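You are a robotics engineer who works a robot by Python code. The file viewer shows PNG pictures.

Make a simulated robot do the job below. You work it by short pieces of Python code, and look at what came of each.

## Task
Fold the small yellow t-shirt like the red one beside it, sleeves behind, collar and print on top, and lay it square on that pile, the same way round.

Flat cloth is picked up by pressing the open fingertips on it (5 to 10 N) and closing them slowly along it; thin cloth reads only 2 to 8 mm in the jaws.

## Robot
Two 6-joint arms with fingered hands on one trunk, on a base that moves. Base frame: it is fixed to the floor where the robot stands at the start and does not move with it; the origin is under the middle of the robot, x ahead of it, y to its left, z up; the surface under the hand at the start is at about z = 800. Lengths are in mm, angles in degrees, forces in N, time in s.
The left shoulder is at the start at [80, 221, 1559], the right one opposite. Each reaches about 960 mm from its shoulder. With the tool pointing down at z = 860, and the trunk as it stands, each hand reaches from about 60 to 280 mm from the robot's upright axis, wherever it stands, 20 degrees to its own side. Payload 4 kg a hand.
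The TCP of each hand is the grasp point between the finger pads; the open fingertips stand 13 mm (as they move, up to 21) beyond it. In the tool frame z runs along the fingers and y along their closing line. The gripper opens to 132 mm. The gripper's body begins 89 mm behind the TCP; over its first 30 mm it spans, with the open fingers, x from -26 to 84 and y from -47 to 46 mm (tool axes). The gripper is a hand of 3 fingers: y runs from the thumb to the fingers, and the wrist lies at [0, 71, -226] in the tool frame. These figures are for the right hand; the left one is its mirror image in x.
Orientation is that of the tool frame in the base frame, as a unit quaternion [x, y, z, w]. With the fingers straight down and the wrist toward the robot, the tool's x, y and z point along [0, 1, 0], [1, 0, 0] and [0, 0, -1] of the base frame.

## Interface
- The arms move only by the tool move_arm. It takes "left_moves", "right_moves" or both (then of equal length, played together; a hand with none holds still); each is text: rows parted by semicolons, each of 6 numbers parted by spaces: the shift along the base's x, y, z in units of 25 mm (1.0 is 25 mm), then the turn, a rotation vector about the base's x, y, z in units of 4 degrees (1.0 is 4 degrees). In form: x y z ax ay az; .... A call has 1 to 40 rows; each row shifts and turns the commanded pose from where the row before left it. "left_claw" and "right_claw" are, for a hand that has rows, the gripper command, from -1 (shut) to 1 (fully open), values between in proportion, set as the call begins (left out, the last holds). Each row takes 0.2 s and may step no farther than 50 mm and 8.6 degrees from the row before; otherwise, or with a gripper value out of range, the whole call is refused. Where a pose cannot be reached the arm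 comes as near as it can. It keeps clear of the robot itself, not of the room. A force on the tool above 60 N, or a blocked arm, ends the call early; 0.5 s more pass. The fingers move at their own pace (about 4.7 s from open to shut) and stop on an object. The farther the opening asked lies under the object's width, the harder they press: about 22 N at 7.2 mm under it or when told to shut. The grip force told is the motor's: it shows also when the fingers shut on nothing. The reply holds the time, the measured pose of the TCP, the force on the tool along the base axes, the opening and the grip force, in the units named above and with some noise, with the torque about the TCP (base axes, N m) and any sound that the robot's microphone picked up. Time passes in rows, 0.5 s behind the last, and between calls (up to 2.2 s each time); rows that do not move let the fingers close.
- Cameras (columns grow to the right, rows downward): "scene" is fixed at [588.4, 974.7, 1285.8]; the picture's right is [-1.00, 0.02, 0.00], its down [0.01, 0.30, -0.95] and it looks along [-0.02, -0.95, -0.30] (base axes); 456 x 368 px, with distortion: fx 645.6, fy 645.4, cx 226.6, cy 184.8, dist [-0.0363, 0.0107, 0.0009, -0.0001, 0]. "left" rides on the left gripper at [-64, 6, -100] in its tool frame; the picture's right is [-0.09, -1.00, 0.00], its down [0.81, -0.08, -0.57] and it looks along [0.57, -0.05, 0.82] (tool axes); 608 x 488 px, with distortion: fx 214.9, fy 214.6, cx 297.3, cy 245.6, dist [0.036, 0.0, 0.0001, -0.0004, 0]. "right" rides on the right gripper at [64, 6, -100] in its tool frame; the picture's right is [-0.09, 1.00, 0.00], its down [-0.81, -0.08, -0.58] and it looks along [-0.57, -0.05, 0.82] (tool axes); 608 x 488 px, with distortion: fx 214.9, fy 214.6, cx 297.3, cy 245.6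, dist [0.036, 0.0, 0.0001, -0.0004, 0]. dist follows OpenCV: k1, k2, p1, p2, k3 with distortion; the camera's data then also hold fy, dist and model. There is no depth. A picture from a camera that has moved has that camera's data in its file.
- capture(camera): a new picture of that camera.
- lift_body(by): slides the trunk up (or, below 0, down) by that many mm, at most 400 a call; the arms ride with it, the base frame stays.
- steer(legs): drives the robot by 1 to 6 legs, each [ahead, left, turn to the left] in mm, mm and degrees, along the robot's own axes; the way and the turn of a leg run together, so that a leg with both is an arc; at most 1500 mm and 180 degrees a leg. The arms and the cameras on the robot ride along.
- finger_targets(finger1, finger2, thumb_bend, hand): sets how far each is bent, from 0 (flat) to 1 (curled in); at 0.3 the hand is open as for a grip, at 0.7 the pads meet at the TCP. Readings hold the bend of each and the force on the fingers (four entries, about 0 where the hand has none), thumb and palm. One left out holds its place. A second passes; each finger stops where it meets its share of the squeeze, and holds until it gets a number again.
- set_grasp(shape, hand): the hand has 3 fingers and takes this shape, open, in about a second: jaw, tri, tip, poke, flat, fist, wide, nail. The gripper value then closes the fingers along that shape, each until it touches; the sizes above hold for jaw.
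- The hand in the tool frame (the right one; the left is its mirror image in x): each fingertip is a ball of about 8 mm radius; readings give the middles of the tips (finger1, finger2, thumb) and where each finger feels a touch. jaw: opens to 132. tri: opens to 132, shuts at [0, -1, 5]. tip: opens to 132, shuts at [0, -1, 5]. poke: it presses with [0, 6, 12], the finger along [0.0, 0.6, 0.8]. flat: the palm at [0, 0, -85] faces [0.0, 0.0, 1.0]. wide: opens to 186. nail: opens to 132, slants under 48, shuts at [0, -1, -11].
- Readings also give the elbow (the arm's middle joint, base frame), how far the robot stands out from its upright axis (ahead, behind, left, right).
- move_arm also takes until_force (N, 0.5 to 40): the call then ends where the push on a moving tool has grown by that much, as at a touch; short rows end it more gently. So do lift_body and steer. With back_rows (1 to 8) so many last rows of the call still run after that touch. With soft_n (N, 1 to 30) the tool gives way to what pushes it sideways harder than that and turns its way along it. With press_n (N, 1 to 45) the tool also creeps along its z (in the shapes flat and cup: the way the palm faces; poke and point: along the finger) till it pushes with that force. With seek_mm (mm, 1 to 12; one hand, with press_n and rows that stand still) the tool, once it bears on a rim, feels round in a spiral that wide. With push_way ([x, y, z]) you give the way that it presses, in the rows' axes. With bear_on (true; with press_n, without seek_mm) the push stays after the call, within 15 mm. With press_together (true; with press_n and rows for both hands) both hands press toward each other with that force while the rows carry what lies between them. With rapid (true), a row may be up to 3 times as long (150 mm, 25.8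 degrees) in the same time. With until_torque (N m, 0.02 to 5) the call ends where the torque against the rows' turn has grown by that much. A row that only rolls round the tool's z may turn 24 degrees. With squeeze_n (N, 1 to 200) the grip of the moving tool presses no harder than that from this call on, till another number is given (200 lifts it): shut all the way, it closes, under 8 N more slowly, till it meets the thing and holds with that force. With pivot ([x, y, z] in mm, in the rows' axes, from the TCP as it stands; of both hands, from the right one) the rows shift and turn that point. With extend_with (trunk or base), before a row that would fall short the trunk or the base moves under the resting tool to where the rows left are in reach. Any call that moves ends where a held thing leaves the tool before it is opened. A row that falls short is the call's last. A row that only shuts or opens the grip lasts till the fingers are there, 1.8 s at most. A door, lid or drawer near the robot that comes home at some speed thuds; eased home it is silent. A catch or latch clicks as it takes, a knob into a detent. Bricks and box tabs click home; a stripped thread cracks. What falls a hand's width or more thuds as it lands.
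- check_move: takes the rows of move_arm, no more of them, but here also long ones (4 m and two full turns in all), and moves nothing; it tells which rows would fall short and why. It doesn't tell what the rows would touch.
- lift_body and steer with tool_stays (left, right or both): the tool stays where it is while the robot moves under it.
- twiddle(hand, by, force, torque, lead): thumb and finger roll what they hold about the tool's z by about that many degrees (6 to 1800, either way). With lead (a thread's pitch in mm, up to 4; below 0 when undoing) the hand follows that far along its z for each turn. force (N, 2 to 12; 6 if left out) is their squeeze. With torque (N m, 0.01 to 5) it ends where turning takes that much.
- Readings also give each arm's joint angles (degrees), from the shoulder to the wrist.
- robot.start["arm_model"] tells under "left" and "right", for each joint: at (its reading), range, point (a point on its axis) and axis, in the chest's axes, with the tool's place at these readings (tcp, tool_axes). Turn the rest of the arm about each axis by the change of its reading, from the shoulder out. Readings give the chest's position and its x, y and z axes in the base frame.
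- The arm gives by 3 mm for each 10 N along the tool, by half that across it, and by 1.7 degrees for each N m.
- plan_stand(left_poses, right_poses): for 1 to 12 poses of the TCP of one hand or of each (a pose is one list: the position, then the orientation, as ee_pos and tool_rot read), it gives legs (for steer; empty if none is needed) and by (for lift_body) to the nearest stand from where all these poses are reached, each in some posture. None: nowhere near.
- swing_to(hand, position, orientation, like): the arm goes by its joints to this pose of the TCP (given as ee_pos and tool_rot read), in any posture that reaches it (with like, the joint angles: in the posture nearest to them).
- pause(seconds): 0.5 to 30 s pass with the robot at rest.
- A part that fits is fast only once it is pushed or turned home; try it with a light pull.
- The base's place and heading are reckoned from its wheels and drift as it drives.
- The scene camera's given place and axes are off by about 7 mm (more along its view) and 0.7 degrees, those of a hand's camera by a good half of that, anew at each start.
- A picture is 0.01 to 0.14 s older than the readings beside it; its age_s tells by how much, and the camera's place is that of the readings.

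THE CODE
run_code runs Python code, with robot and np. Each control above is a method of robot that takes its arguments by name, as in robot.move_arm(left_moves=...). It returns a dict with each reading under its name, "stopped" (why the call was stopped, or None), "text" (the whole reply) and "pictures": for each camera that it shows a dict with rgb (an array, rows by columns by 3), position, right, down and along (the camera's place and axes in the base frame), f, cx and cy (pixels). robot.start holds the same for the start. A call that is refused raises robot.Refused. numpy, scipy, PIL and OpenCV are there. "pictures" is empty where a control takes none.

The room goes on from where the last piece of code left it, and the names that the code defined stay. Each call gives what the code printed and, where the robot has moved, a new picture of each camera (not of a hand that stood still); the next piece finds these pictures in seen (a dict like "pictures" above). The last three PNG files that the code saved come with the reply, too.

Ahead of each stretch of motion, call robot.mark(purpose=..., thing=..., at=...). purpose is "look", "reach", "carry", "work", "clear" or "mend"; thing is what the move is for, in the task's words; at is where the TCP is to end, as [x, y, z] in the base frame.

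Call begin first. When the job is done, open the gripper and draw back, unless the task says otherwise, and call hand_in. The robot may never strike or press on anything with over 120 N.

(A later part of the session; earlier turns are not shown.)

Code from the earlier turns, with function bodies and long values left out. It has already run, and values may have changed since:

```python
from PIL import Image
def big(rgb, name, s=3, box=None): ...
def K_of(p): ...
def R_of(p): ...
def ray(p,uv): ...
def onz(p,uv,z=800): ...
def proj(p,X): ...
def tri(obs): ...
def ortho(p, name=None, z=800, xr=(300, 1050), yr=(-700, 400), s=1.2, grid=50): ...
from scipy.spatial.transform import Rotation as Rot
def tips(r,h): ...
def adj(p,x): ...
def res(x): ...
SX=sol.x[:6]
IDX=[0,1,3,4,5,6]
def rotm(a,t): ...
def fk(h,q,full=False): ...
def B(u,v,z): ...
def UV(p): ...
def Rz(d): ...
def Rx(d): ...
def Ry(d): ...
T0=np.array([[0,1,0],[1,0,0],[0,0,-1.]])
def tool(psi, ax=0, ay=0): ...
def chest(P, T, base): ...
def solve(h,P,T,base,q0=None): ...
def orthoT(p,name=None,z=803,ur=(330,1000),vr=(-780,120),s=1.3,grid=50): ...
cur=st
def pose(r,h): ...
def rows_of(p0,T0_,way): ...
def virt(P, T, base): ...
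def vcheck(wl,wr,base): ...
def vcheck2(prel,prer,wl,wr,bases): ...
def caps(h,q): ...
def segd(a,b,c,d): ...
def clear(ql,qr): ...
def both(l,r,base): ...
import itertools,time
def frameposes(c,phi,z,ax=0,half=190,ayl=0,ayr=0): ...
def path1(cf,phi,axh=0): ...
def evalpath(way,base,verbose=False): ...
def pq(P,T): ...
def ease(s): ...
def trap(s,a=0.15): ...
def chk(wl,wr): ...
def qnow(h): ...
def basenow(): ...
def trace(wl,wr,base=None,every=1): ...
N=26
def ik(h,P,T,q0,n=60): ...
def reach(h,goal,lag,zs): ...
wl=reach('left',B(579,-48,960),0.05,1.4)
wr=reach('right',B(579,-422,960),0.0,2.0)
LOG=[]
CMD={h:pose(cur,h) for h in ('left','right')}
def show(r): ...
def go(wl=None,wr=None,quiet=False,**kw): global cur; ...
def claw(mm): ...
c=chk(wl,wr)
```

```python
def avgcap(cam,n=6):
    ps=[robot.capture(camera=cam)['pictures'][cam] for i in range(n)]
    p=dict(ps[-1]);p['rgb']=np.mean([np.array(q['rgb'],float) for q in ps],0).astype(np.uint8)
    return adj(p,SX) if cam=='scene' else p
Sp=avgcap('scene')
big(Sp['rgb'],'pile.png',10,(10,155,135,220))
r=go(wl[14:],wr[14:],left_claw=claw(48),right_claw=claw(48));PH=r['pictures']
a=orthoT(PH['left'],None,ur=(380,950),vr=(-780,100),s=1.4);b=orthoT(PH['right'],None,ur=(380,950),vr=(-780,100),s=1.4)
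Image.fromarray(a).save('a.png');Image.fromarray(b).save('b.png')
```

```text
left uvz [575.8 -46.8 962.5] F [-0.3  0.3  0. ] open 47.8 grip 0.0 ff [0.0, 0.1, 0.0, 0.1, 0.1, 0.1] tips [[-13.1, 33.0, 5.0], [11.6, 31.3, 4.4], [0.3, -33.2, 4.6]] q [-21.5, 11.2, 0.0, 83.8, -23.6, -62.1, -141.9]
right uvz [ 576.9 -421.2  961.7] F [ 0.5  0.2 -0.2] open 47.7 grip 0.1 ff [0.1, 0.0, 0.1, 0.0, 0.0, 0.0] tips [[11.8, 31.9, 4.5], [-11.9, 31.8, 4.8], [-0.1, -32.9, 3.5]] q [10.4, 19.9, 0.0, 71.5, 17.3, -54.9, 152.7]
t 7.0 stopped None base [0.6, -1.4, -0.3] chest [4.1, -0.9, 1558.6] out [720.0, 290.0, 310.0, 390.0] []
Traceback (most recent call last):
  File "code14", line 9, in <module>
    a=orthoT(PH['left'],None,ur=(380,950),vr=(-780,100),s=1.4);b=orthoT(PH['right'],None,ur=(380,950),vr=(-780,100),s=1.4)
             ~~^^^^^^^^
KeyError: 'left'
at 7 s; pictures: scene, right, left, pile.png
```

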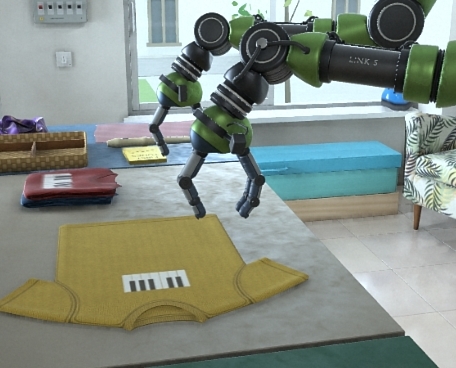

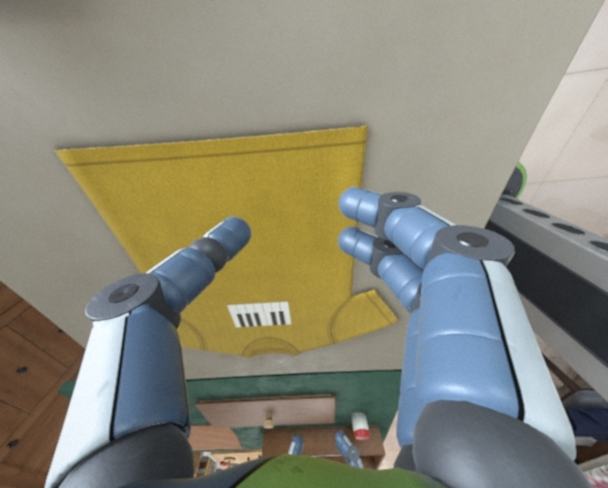

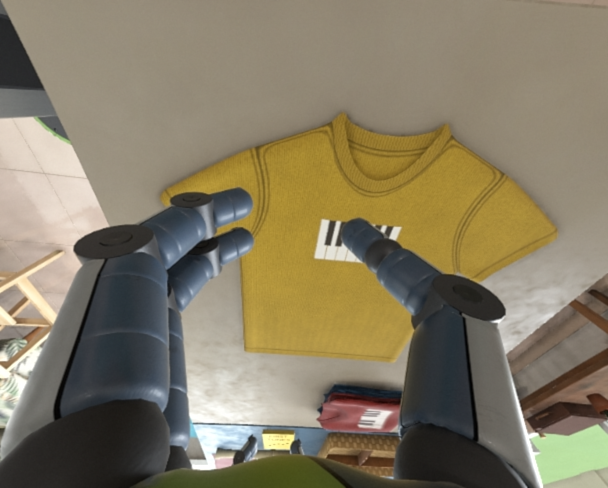

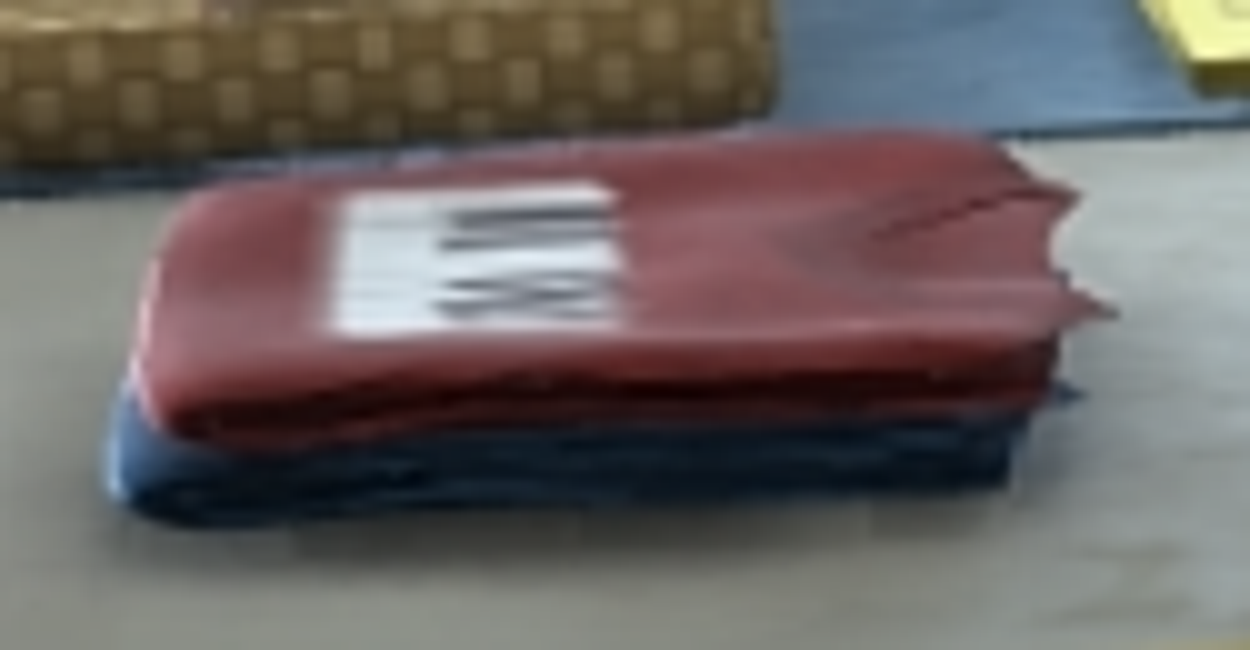

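```python
PH={c:avgcap(c,3) for c in ('left','right')}
orthoT(PH['left'],'a.png',ur=(380,950),vr=(-780,100),s=1.4);orthoT(PH['right'],'b.png',ur=(380,950),vr=(-780,100),s=1.4)
big(PH['left']['rgb'],'c.png',9,(300,370,420,460))
print(UV(wl[13][0]),UV(LOG[0]['left_ee_pos']),UV(wr[13][0]),UV(LOG[0]['right_ee_pos']))
for h in ('left','right'):
    p,T=pose(cur,h);print(np.degrees(Rot.from_matrix(T@tool(180).T).as_rotvec()))
```

```text
[625.9  13.8 965.8] [622.4  14.6 967.8] [ 563.7 -383.9  960. ] [ 561.4 -383.8  961.3]
[0.1 0.2 0.3]
[0.2 0.3 0.2]
at 7 s; pictures: a.png, b.png, c.png
```

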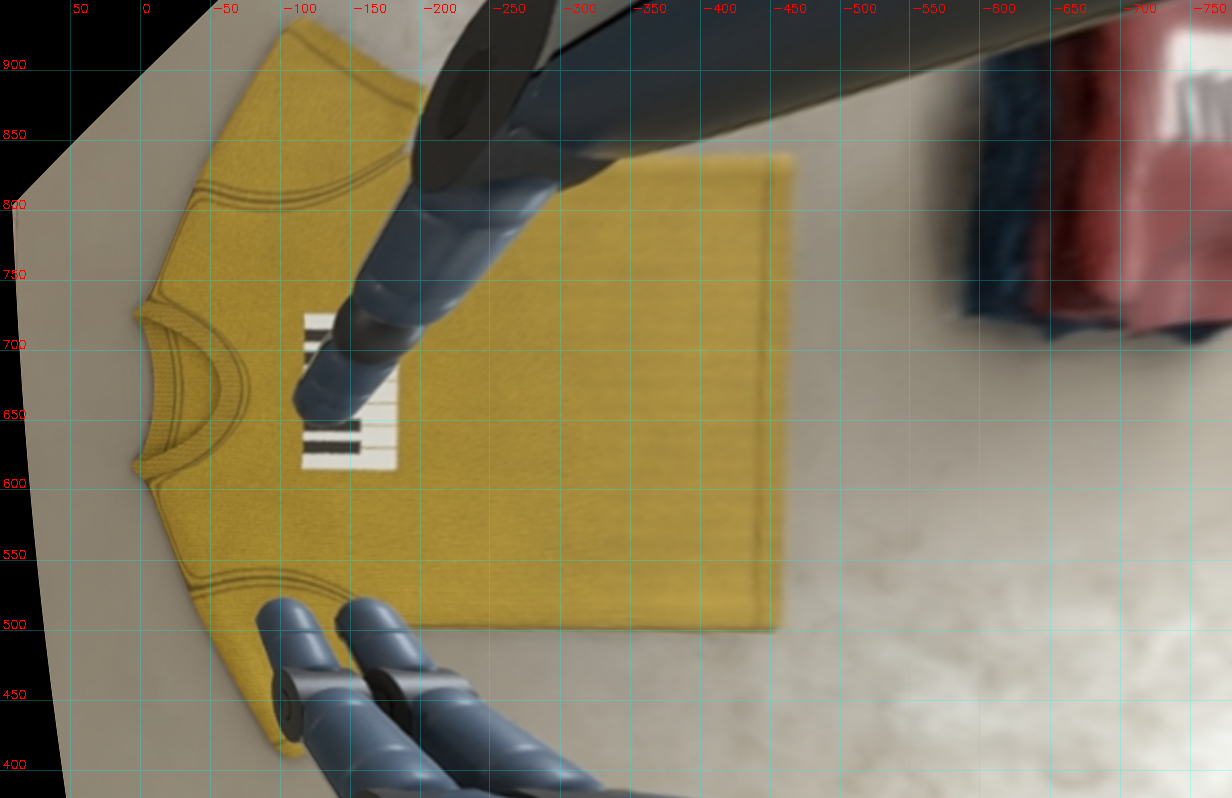

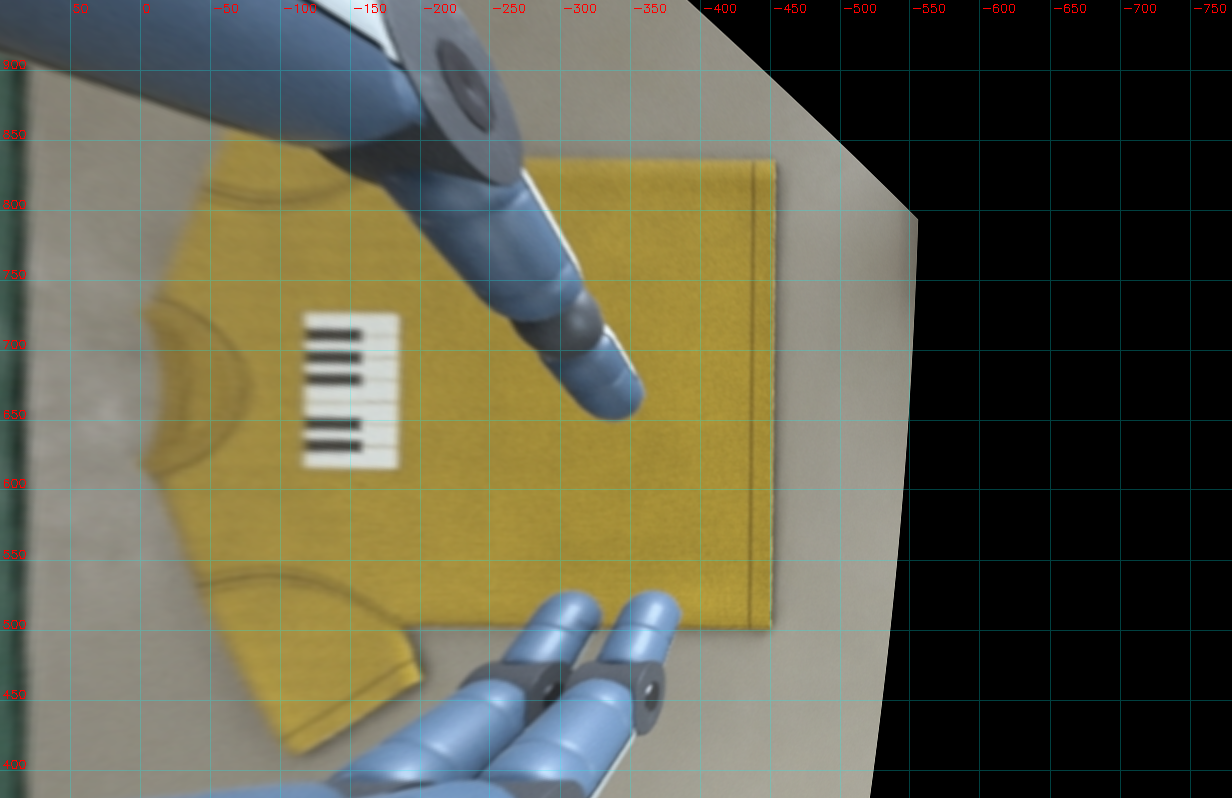

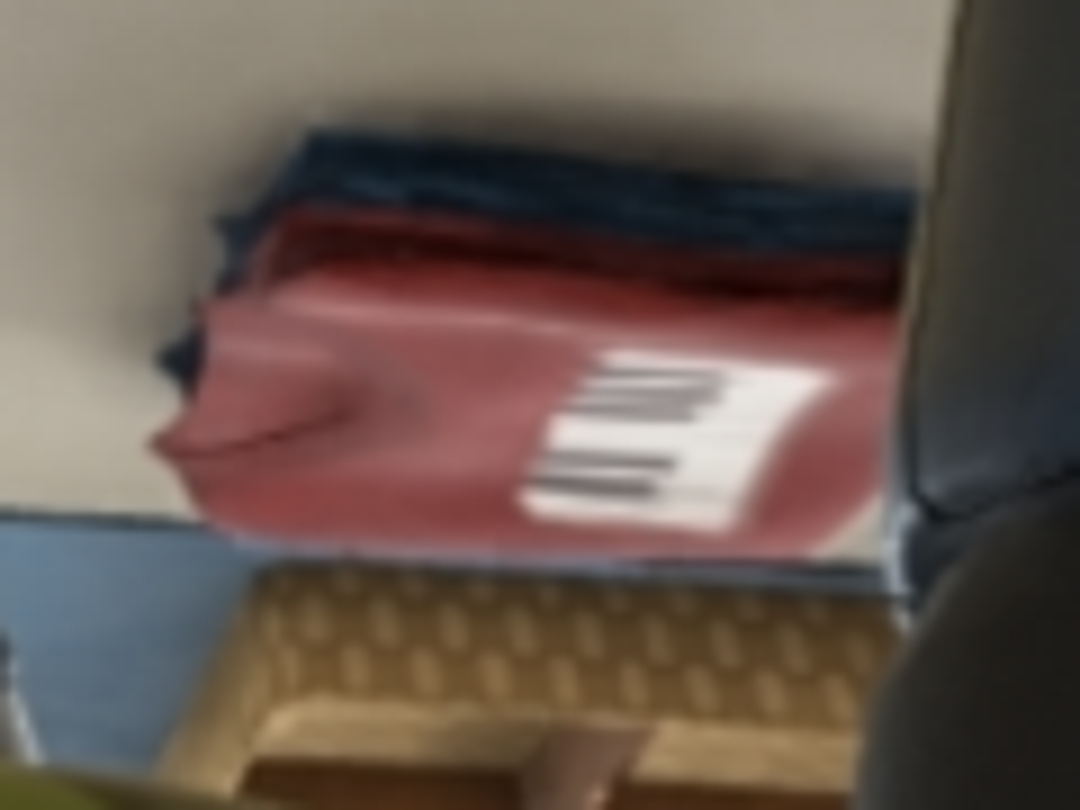

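```python
def sync(r):
    global cur
    cur=r;LOG.append(r)
    for h in ('left','right'): CMD[h]=pose(r,h)
def lin(h,P,T,n,e=ease):
    p0,T0_=CMD[h];rv=Rot.from_matrix(T@T0_.T).as_rotvec()
    return [(p0+(P-p0)*e(i/n),Rot.from_rotvec(rv*e(i/n)).as_matrix()@T0_) for i in range(1,n+1)]
def hold(h,n): return [CMD[h]]*n
robot.mark(purpose='reach',thing='yellow t-shirt, shoulder and hem on the near fold line',at=[float(x) for x in B(583,-45,815)])
r=robot.lift_body(by=-120);sync(r);show(r)
r=go(lin('left',B(583,-45,821),tool(180),4),lin('right',B(583,-428,821),tool(180),4))
r=go(hold('left',7),hold('right',7),press_n=7)
```

```text
left uvz [575.  -47.3 842.5] F [-0.3  0.3  0.3] open 47.8 grip 0.0 ff [0.0, 0.0, 0.0, 0.0, 0.0, 0.1] tips [[-13.1, 33.0, 5.0], [11.6, 31.3, 4.4], [0.3, -33.2, 4.6]] q [-21.6, 11.1, 0.0, 83.8, -23.6, -62.1, -141.8]
right uvz [ 576.4 -421.7  841.8] F [ 0.7 -0.6  0.2] open 47.7 grip 0.1 ff [0.0, 0.0, 0.1, 0.1, 0.0, 0.0] tips [[11.8, 31.9, 4.5], [-11.9, 31.8, 4.8], [-0.1, -32.9, 3.5]] q [10.4, 19.9, 0.0, 71.4, 17.2, -54.9, 152.7]
t 9.1 stopped None base [0.6, -1.4, -0.3] chest [3.6, -0.8, 1438.6] out [720.0, 290.0, 310.0, 390.0] []
left uvz [583.  -44.8 820.8] F [ 0.1 -0.1  0.4] open 47.8 grip 0.1 ff [0.0, 0.0, 0.1, 0.0, 0.0, 0.0] tips [[-13.1, 33.0, 5.0], [11.6, 31.3, 4.4], [0.3, -33.2, 4.6]] q [-20.6, 11.9, 0.0, 79.2, -23.5, -57.5, -141.3]
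right uvz [ 583.2 -428.   821.4] F [ 0.5 -0.3  0.3] open 47.7 grip 0.0 ff [0.0, 0.0, 0.0, 0.1, 0.0, 0.0] tips [[11.8, 31.9, 4.5], [-11.9, 31.8, 4.8], [-0.1, -32.9, 3.5]] q [10.6, 21.6, 0.0, 65.5, 17.7, -50.3, 151.3]
t 10.4 stopped None base [0.6, -1.4, -0.3] chest [3.9, -0.9, 1438.6] out [730.0, 290.0, 310.0, 390.0] []
left uvz [583.6 -45.1 815.7] F [-1.2 -0.2  7. ] open 47.4 grip 0.1 ff [0.0, 0.0, 0.1, 0.0, 0.0, 0.1] tips [[-13.1, 33.0, 5.0], [11.6, 31.3, 4.4], [0.3, -33.2, 4.6]] q [-20.5, 12.2, 0.0, 77.7, -23.6, -56.4, -140.9]
right uvz [ 583.6 -427.7  815.8] F [0.5 0.1 7.4] open 47.7 grip 0.0 ff [0.0, 0.1, 0.1, 0.0, 0.0, 0.0] tips [[11.8, 31.9, 4.5], [-11.9, 31.8, 4.8], [-0.1, -32.9, 3.5]] q [10.4, 22.3, 0.0, 63.4, 17.7, -49.2, 151.0]
t 12.4 stopped None base [0.6, -1.4, -0.3] chest [1.9, -0.6, 1438.6] out [730.0, 290.0, 310.0, 390.0] []
at 12 s; pictures: scene, right, left
```

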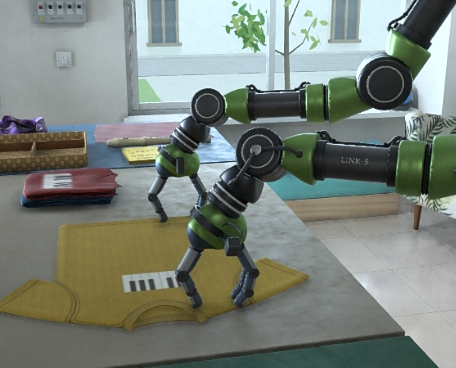

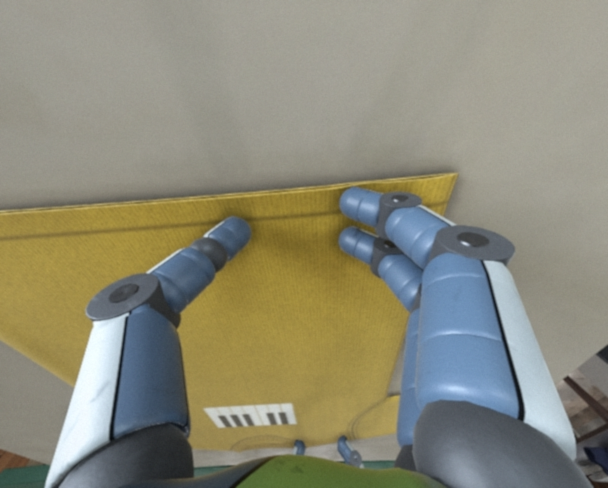

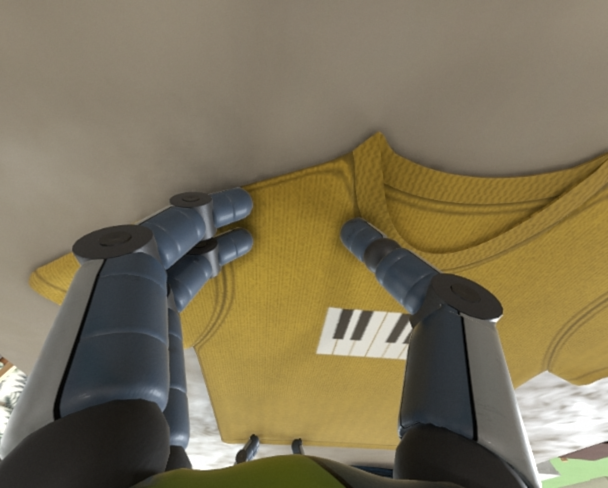

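```python
robot.mark(purpose='reach',thing='yellow t-shirt, pinch shoulder and hem',at=[float(x) for x in B(583,-45,815)])
r=go(hold('left',12),hold('right',12),press_n=7,left_claw=-1,right_claw=-1)
a=avgcap('left',2);b=avgcap('right',2)
big(a['rgb'],'a.png',4,(170,110,450,330));big(b['rgb'],'b.png',4,(160,110,440,330))
```

```text
left uvz [583.7 -45.5 815.6] F [ 0.2 -0.9  7.3] open 1.4 grip 21.5 ff [0.1, 0.0, 0.0, 0.0, 0.0, 0.0] tips [[-12.2, 9.2, 6.4], [11.6, 8.7, 4.2], [0.7, -10.1, 4.0]] q [-20.6, 12.2, 0.0, 77.8, -23.8, -56.3, -140.7]
right uvz [ 583.6 -427.9  815.3] F [1.3 1.3 7.4] open 0.0 grip 22.1 ff [0.0, 0.0, 0.1, 0.1, 0.0, 0.0] tips [[12.0, 8.4, 5.5], [-12.8, 7.2, 5.3], [-0.3, -6.5, 4.3]] q [10.6, 22.0, 0.0, 63.6, 18.2, -48.8, 150.6]
t 17.3 stopped None base [0.6, -1.4, -0.3] chest [2.1, -0.4, 1438.7] out [710.0, 290.0, 310.0, 390.0] []
at 17 s; pictures: scene, right, left, a.png, b.png
```

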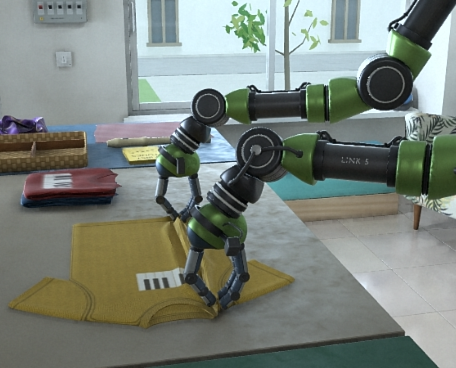

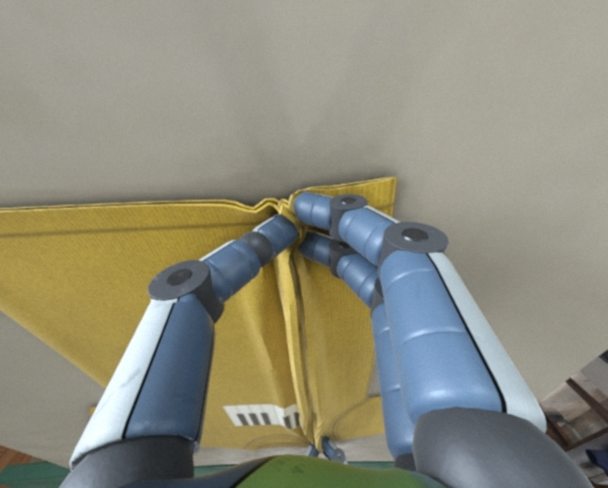

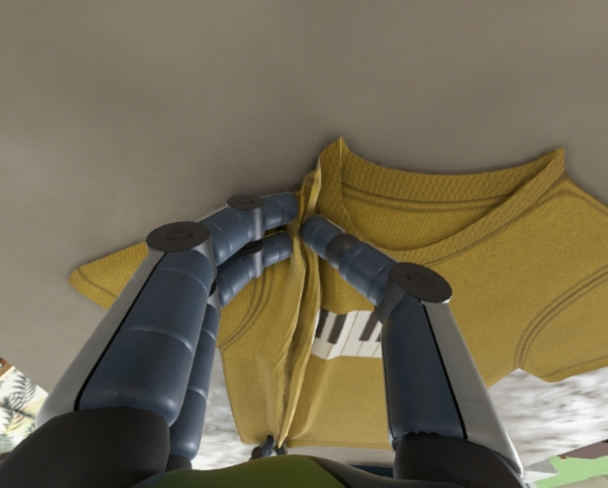

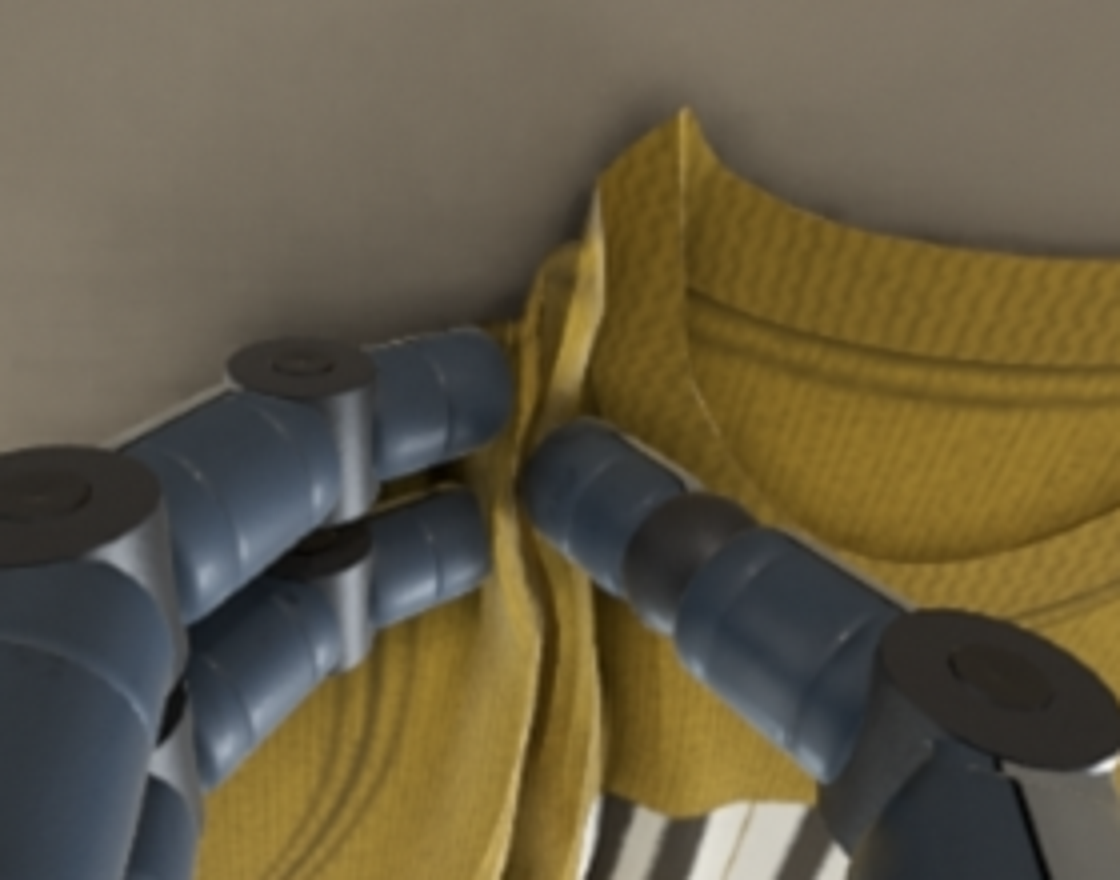

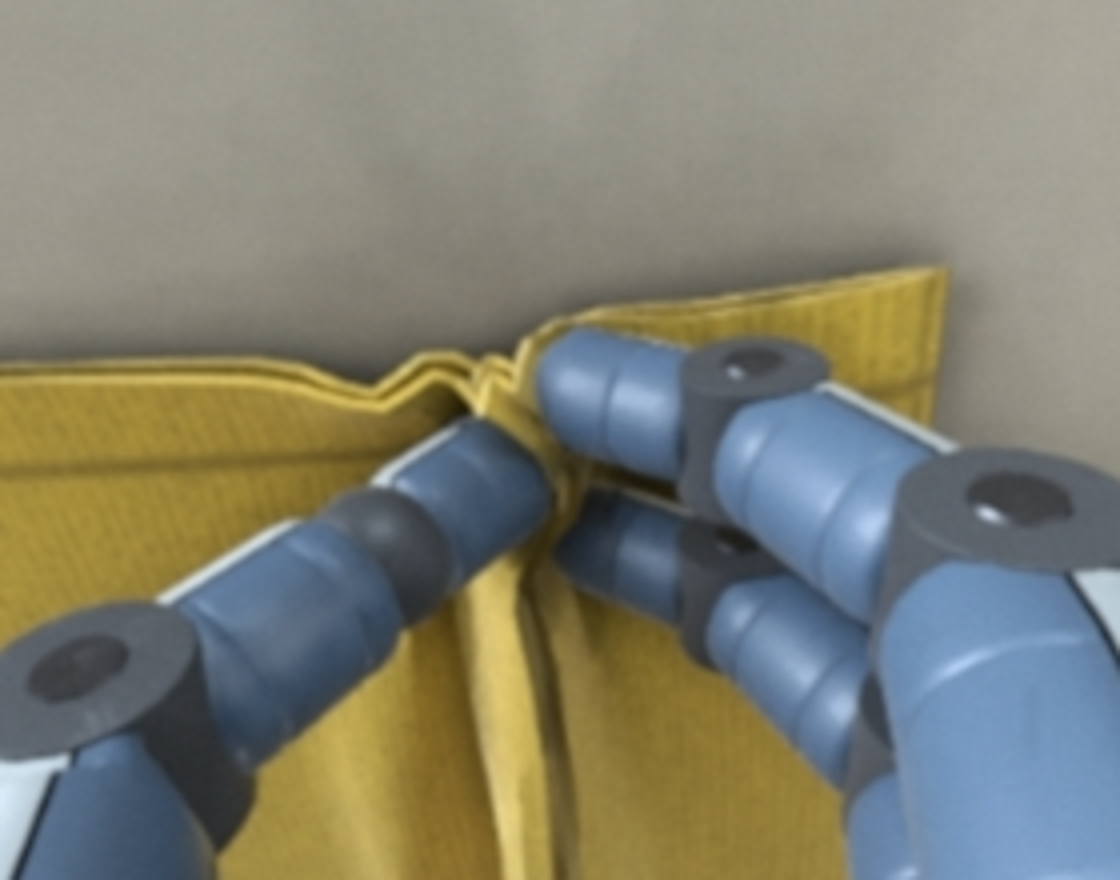

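```python
robot.mark(purpose='work',thing='yellow t-shirt, lift by the fold line so the side hangs behind',at=[float(x) for x in B(590,-44,915)])
r=go(lin('left',B(590,-44,915),tool(180),8),lin('right',B(590,-429,915),tool(180),8))
a=avgcap('left',2);b=avgcap('right',2);s=avgcap('scene',3)
big(a['rgb'],'a.png',3,(120,60,500,360));big(b['rgb'],'b.png',3,(110,60,490,360));big(s['rgb'],'c.png',4,(0,130,330,350))
```

```text
left uvz [589.7 -43.7 911.9] F [-0.3 -1.3 -0.6] open 1.3 grip 21.9 ff [0.1, 0.0, 0.0, 0.1, 0.0, 0.0] tips [[-12.2, 9.2, 6.4], [11.6, 8.7, 4.2], [0.7, -10.1, 4.0]] q [-20.2, 13.5, 0.0, 92.2, -20.7, -71.6, -148.1]
right uvz [ 589.5 -429.5  911.3] F [-0.3  1.2 -0.7] open 0.0 grip 22.1 ff [0.0, 0.1, 0.0, 0.0, 0.0, 0.0] tips [[12.0, 8.4, 5.5], [-12.8, 7.2, 5.3], [-0.4, -5.5, 4.2]] q [10.7, 22.5, 0.0, 79.2, 15.6, -65.0, 155.9]
t 19.8 stopped None base [0.6, -1.4, -0.3] chest [4.1, -0.9, 1438.6] out [720.0, 290.0, 310.0, 390.0] []
at 20 s; pictures: scene, right, left, a.png, b.png, c.png
```

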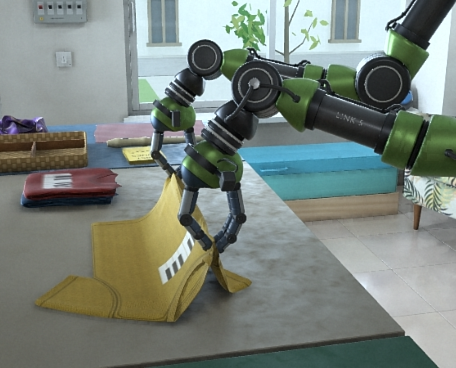

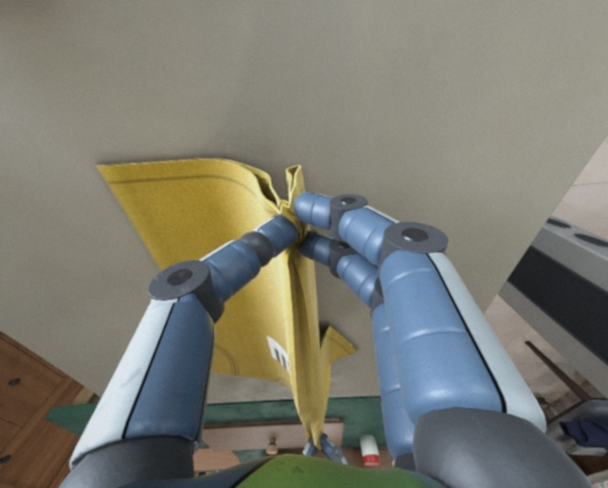

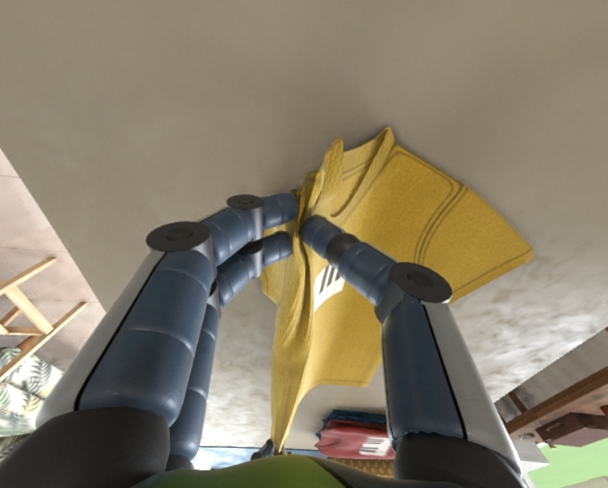

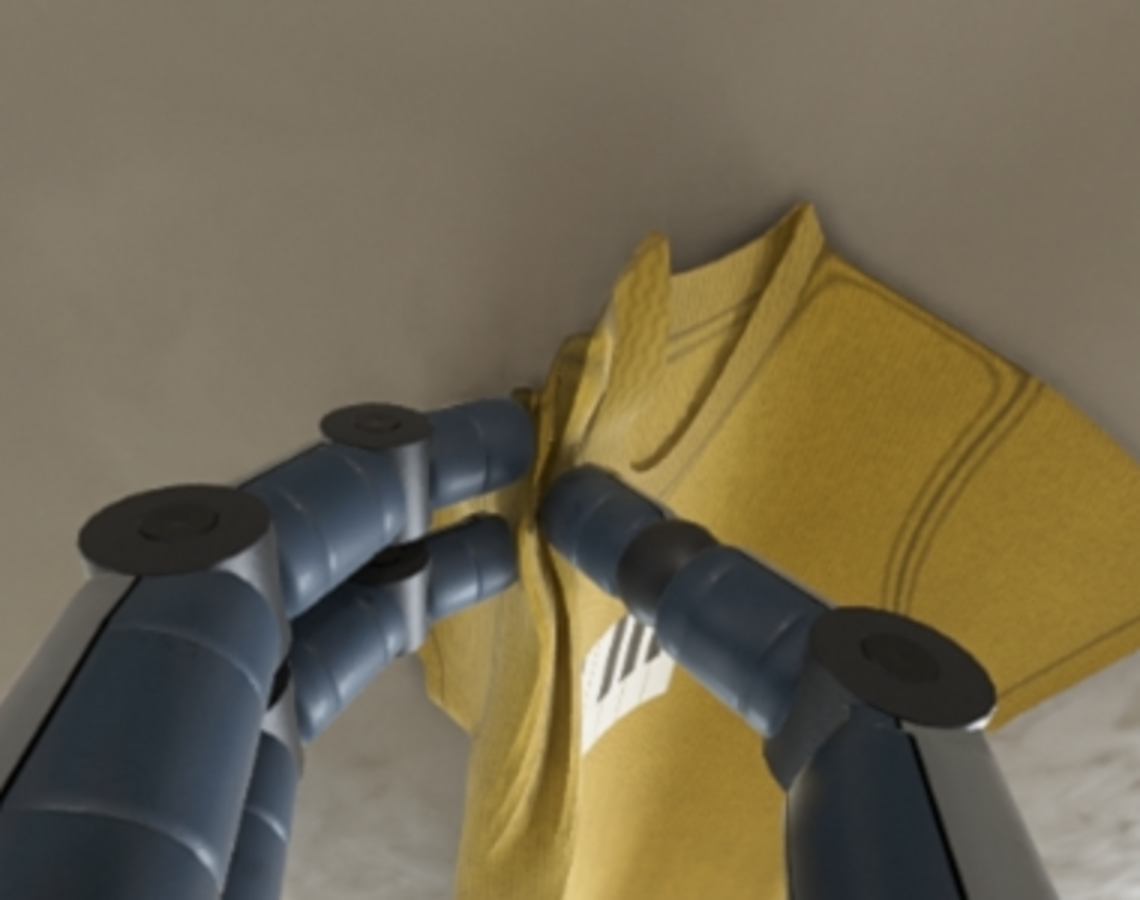

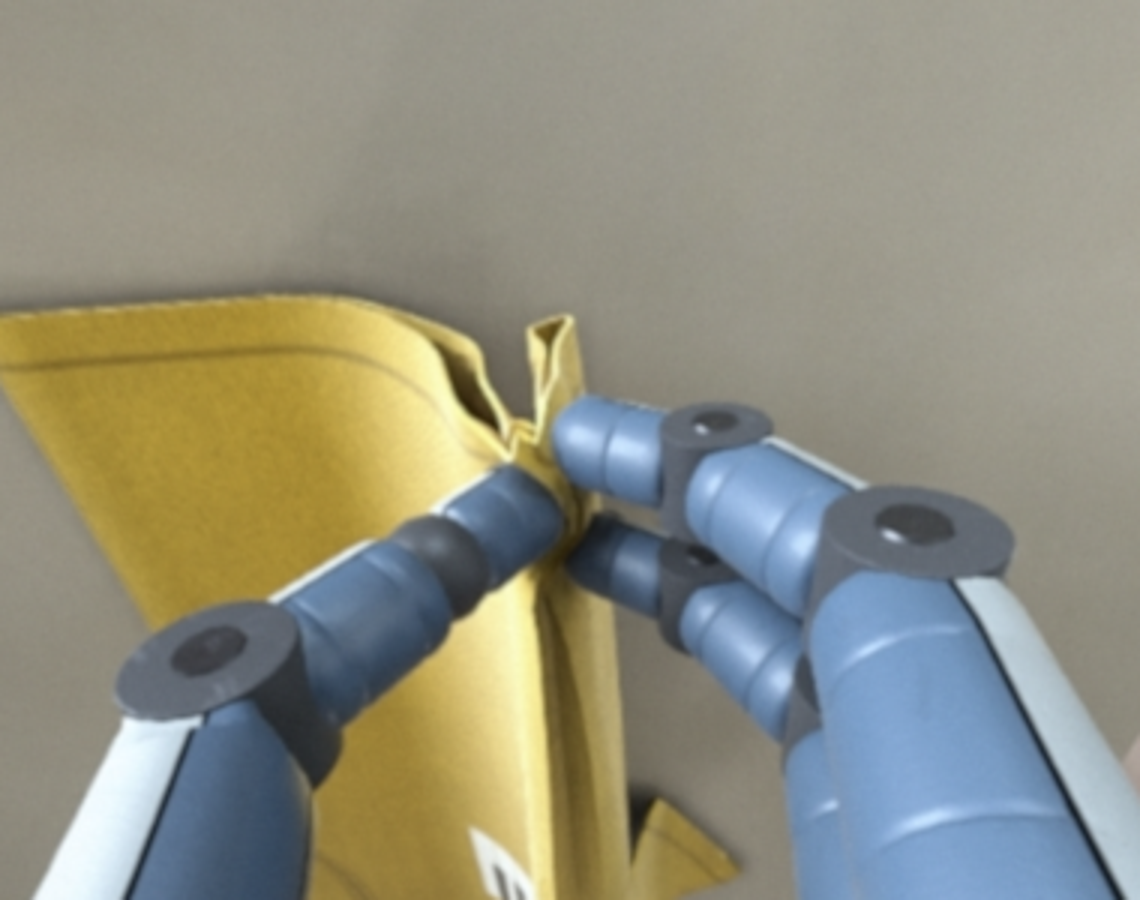

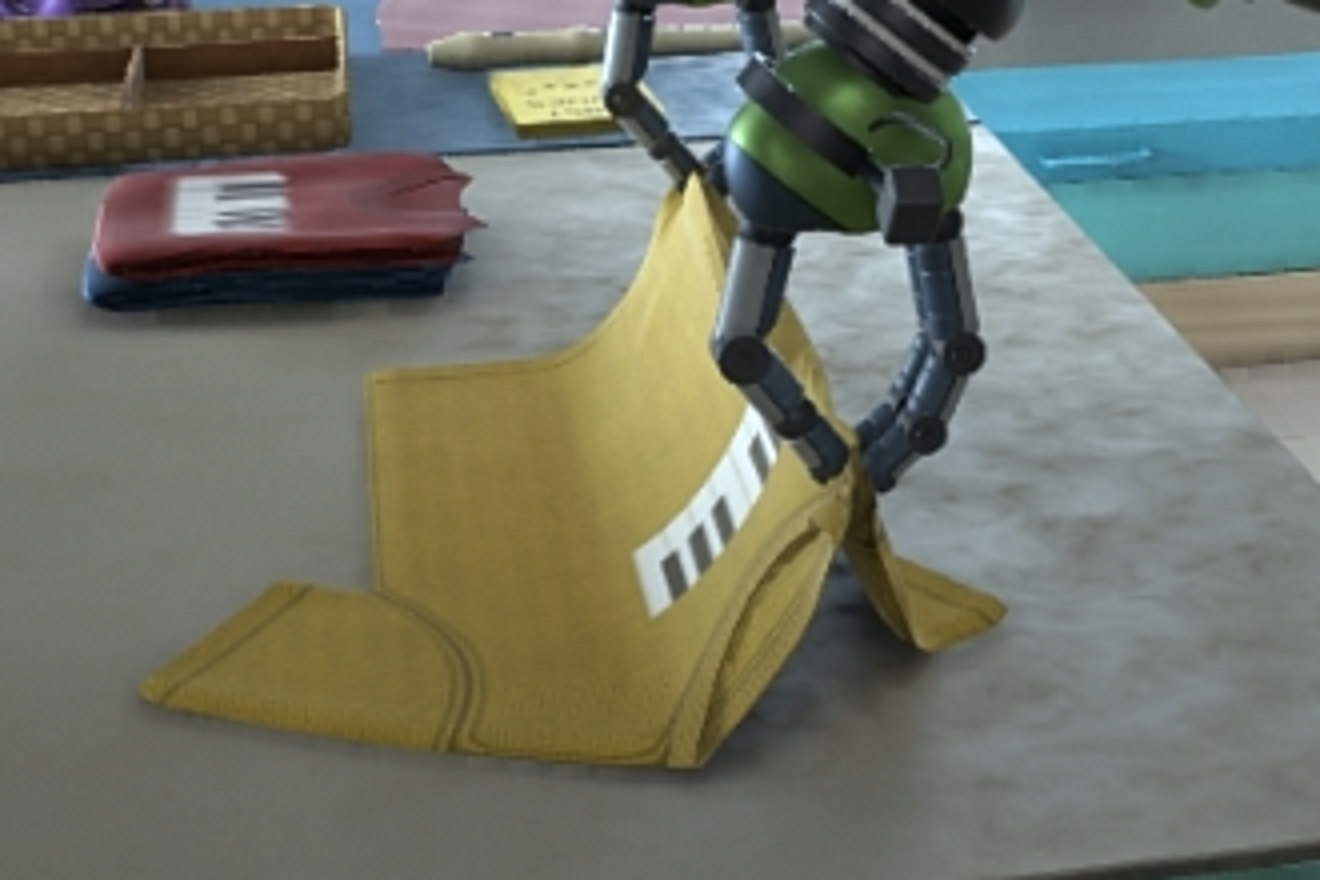

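```python
def layposes(cf,phi,axh,ayl,ayr,axe=25):
    n=np.array([np.cos(np.radians(phi)),np.sin(np.radians(phi))]);cf=np.array(cf,float)
    return [frameposes(cf,phi,1150,axh,192,ayl,ayr),frameposes(cf+n*170,phi,968,5,192,ayl,ayr),frameposes(cf,phi,825,axe,192,ayl,ayr)]
def evalway(way,base,verbose=False):
    ql=[-10,25,95,-35,-90,-100];qr=[10,40,55,40,-70,110];worst=99;cl=999
    for l,r in way:
        ql,el,ml=solve('left',*l,base,ql);qr,er,mr=solve('right',*r,base,qr)
        m=min(ml,mr,(ql[2]-15),(qr[2]-15))-(el+er)/2;worst=min(worst,m)
        if verbose:print(np.round(ql),round(el),np.round(qr),round(er),clear(ql,qr))
        elif worst<-3: return worst-20,0
        else: cl=min(cl,clear(ql,qr)[0])
    return worst,cl
t0=time.time()
for phi in (60,75,90):
  best=[]
  for dv,hb,cz,uc,axh,ay in itertools.product((-150,-250,-350,-450),(20,35,50),(1350,1440),(570,),(0,25),(0,12)):
    base=(10,dv,hb,cz);w,cl=evalway(layposes((uc,0),phi,axh,ay*1,ay*1),base)
    best.append((round(min(w,cl/3)),round(w),cl,base,uc,axh,ay))
  best.sort(reverse=True);print(phi);[print('  ',b) for b in best[:7]]
print(time.time()-t0, UV(tool(-90,0,12)[:,2])*100)
```

```text
60
   (24, 24, 184, (10, -250, 50, 1440), 570, 25, 12)
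   (23, 23, 164, (10, -250, 50, 1440), 570, 25, 0)
   (23, 23, 100, (10, -150, 50, 1440), 570, 25, 12)
   (19, 19, 186, (10, -250, 50, 1350), 570, 25, 12)
   (18, 18, 83, (10, -150, 50, 1440), 570, 25, 0)
   (16, 16, 246, (10, -350, 50, 1440), 570, 25, 12)
   (16, 16, 246, (10, -350, 50, 1440), 570, 0, 12)
75
   (19, 19, 106, (10, -250, 50, 1440), 570, 25, 12)
   (18, 18, 167, (10, -350, 50, 1350), 570, 25, 12)
   (13, 13, 94, (10, -250, 50, 1440), 570, 25, 0)
   (12, 12, 103, (10, -250, 50, 1350), 570, 25, 12)
   (9, 12, 26, (10, -150, 50, 1440), 570, 25, 12)
   (8, 8, 134, (10, -250, 35, 1350), 570, 25, 12)
   (8, 8, 86, (10, -250, 50, 1350), 570, 25, 0)
90
   (6, 6, 31, (10, -250, 50, 1440), 570, 25, 12)
   (3, 3, 31, (10, -250, 50, 1350), 570, 25, 12)
   (-1, -1, 66, (10, -250, 35, 1350), 570, 25, 12)
   (-1, -1, 26, (10, -250, 50, 1440), 570, 25, 0)
   (-3, -3, 30, (10, -250, 50, 1350), 570, 25, 0)
   (-14, -2, -43, (10, -150, 50, 1440), 570, 25, 12)
   (-23, -23, 0, (10, -150, 50, 1350), 570, 25, 12)
10.290274620056152 [ 20.8   0.  -97.8]
at 20 s; pictures: none, as the robot has not moved
```

```python
def layposes(cf,phi,axh,ayl,ayr,axe=45):
    n=np.array([np.cos(np.radians(phi)),np.sin(np.radians(phi))]);cf=np.array(cf,float)
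    return [frameposes(cf,phi,1160,axh,192,ayl,ayr),frameposes(cf+n*185,phi,965,10,192,ayl/2,ayr/2),frameposes(cf+n*90,phi,925,30,192,0,0),frameposes(cf+n*15,phi,831,axe,192,0,0)]
t0=time.time()
for phi in (70,80):
  best=[]
  for dv,hb,cz,axh,ayl in itertools.product((-200,-260,-320),(50,60,70),(1360,1400,1440),(15,30),(0,10)):
    base=(10,dv,hb,cz);w,cl=evalway(layposes((575,0),phi,axh,ayl,0),base)
    best.append((round(min(w,cl/3)),round(w),cl,base,axh,ayl))
  best.sort(reverse=True);print(phi);[print('  ',b) for b in best[:8]]
  b=best[0];evalway(layposes((575,0),phi,b[4],b[5],0),b[3],True)
print(time.time()-t0)
```

```text
70
   (29, 29, 98, (10, -260, 60, 1440), 30, 10)
   (26, 26, 107, (10, -320, 70, 1400), 30, 10)
   (26, 26, 94, (10, -260, 60, 1400), 30, 10)
   (25, 25, 135, (10, -320, 60, 1400), 30, 10)
   (25, 25, 135, (10, -320, 60, 1400), 30, 0)
   (24, 24, 85, (10, -260, 60, 1440), 30, 0)
   (23, 23, 128, (10, -260, 50, 1440), 30, 10)
   (23, 23, 122, (10, -260, 50, 1400), 30, 10)
[ -60.   21.  114.  -57.  -86. -132.] 0 [ 51.  24. 110.  56. -85. 140.] 0 (98, 'wrist', 'up')
[ -38.   34.   65.  -36.  -63. -125.] 0 [ 30.  41.  53.  36. -58. 130.] 0 (206, 'wrist', 'up')
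[ -53.   21.   73.  -66.  -66. -103.] 0 [ 42.  20.  73.  63. -56. 109.] 0 (136, 'wrist', 'up')
[-65.  20.  48. -91. -74. -69.] 0 [ 53.  16.  54.  94. -63.  71.] 0 (120, 'wrist', 'up')
80
   (22, 26, 65, (10, -320, 70, 1400), 30, 10)
   (20, 21, 60, (10, -320, 70, 1400), 30, 0)
   (20, 20, 82, (10, -320, 60, 1360), 30, 10)
   (19, 19, 96, (10, -320, 60, 1400), 30, 10)
   (18, 23, 54, (10, -320, 70, 1360), 30, 10)
   (18, 19, 54, (10, -320, 70, 1360), 30, 0)
   (18, 18, 89, (10, -320, 60, 1400), 30, 0)
   (16, 20, 47, (10, -260, 60, 1440), 30, 10)
[ -65.   31.  105.  -60.  -89. -131.] 0 [ 57.  32. 102.  60. -89. 139.] 0 (65, 'wrist', 'up')
[ -43.   41.   61.  -38.  -68. -122.] 0 [ 36.  47.  50.  38. -63. 127.] 0 (174, 'wrist', 'up')
[ -58.   28.   68.  -66.  -71. -104.] 0 [ 48.  26.  71.  63. -63. 109.] 0 (99, 'wrist', 'up')
[-69.  28.  42. -89. -78. -71.] 0 [ 59.  22.  53.  90. -68.  76.] 0 (80, 'wrist', 'up')
12.721890687942505
at 20 s; pictures: none, as the robot has not moved
```

```python
PHI=76;CF=np.array([575.,-320.]);BASE1=(8,CF[1]-290,60,1438.6)
evalway(layposes(CF,PHI,25,0,0),BASE1,True)
b0=basenow();print(b0)
dturn=BASE1[2]-b0[2]
def R2(d): return Rz(d)[:2,:2]
crel=np.array(b0[:2])+R2(-dturn)@(CF-np.array(BASE1[:2]));phirel=PHI-dturn;print(crel,phirel)
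c0=np.array([590,-236.5]);n=22;wl=[];wr=[]
for i in range(1,n+1):
    s=i/n;a=ease(min(1,s*1.25));b=ease(np.clip((s-0.2)/0.8,0,1))
    l,r=frameposes(c0+(crel-c0)*b,phirel*b,915+(1165-915)*a,25*a,192.5);wl.append(l);wr.append(r)
trace(wl,wr,every=3);print(chk(wl,wr))
```

```text
[ -60.   29.  103.  -62.  -97. -134.] 0 [ 45.  30. 102.  52. -88. 139.] 0 (91, 'wrist', 'up')
[ -37.   36.   63.  -41.  -69. -122.] 0 [ 26.  49.  40.  39. -54. 124.] 0 (189, 'wrist', 'up')
[ -52.   21.   71.  -67.  -70. -101.] 0 [ 38.  26.  65.  65. -57. 105.] 0 (129, 'wrist', 'up')
[-64.  24.  42. -89. -79. -67.] 0 [ 49.  24.  43.  95. -65.  66.] 0 (129, 'wrist', 'up')
(np.float64(0.30883971458842174), np.float64(-1.4915153471194798), -11.8, 1438.6)
[ 452.9 -449.5] 4.200000000000003
0 [ -20.   13.   93.  -21.  -72. -148.] 0 24 [ 10.  23.  79.  15. -65. 156.] 0 16 (256, 'wrist', 'fore')
3 [ -21.   13.   98.  -22.  -74. -149.] 0 23 [ 11.  21.  85.  16. -67. 157.] 0 15 (256, 'wrist', 'fore')
6 [ -24.   12.  107.  -27.  -78. -148.] 0 24 [ 13.  20.  95.  20. -71. 156.] 0 16 (251, 'wrist', 'fore')
9 [ -33.   14.  113.  -36.  -84. -146.] 0 26 [ 20.  20. 104.  27. -76. 153.] 0 19 (237, 'wrist', 'fore')
12 [ -43.   19.  115.  -47.  -90. -143.] 0 25 [ 29.  23. 108.  37. -81. 149.] 0 23 (193, 'wrist', 'up')
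15 [ -52.   24.  112.  -56.  -94. -140.] 0 21 [ 37.  27. 108.  46. -85. 146.] 0 26 (141, 'wrist', 'up')
18 [ -58.   28.  107.  -61.  -97. -137.] 0 18 [ 43.  29. 104.  51. -87. 142.] 0 28 (105, 'wrist', 'up')
21 [ -60.   30.  104.  -62.  -98. -135.] 0 17 [ 45.  30. 102.  52. -88. 140.] 0 27 (92, 'wrist', 'up')
every row is in reach
at 20 s; pictures: scene
```

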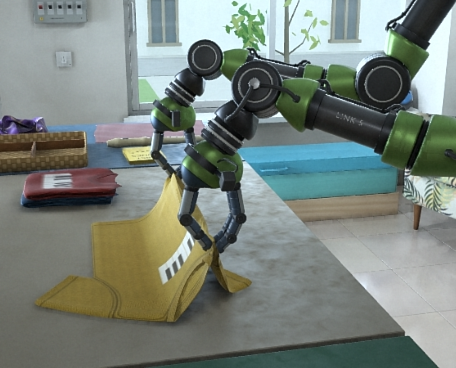

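```python
robot.mark(purpose='work',thing='yellow t-shirt, lift until it hangs free',at=[float(x) for x in wl[-1][0]])
r=go(wl,wr)
s=avgcap('scene',3);big(s['rgb'],'c.png',3)
```

```text
left uvz [ 438.6 -257.4 1161.9] F [-0.7 -1.5 -0.8] open 1.4 grip 21.8 ff [0.0, 0.1, 0.1, 0.0, 0.0, 0.1] tips [[-12.1, 6.7, 5.0], [11.6, 8.7, 4.2], [0.7, -10.1, 4.0]] q [-60.0, 29.5, 0.0, 104.0, -62.1, -97.5, -135.1]
right uvz [ 466.7 -643.  1161. ] F [-0.1  2.5 -0.8] open 0.0 grip 22.3 ff [0.1, 0.0, 0.0, 0.1, 0.0, 0.0] tips [[12.0, 8.4, 5.5], [-12.8, 7.2, 5.3], [-0.4, -5.5, 4.2]] q [45.6, 30.5, 0.0, 102.2, 52.7, -88.4, 139.7]
t 25.4 stopped None base [0.6, -1.4, -0.3] chest [3.2, -3.2, 1438.6] out [620.0, 290.0, 320.0, 640.0] []
at 26 s; pictures: scene, right, left, c.png
```

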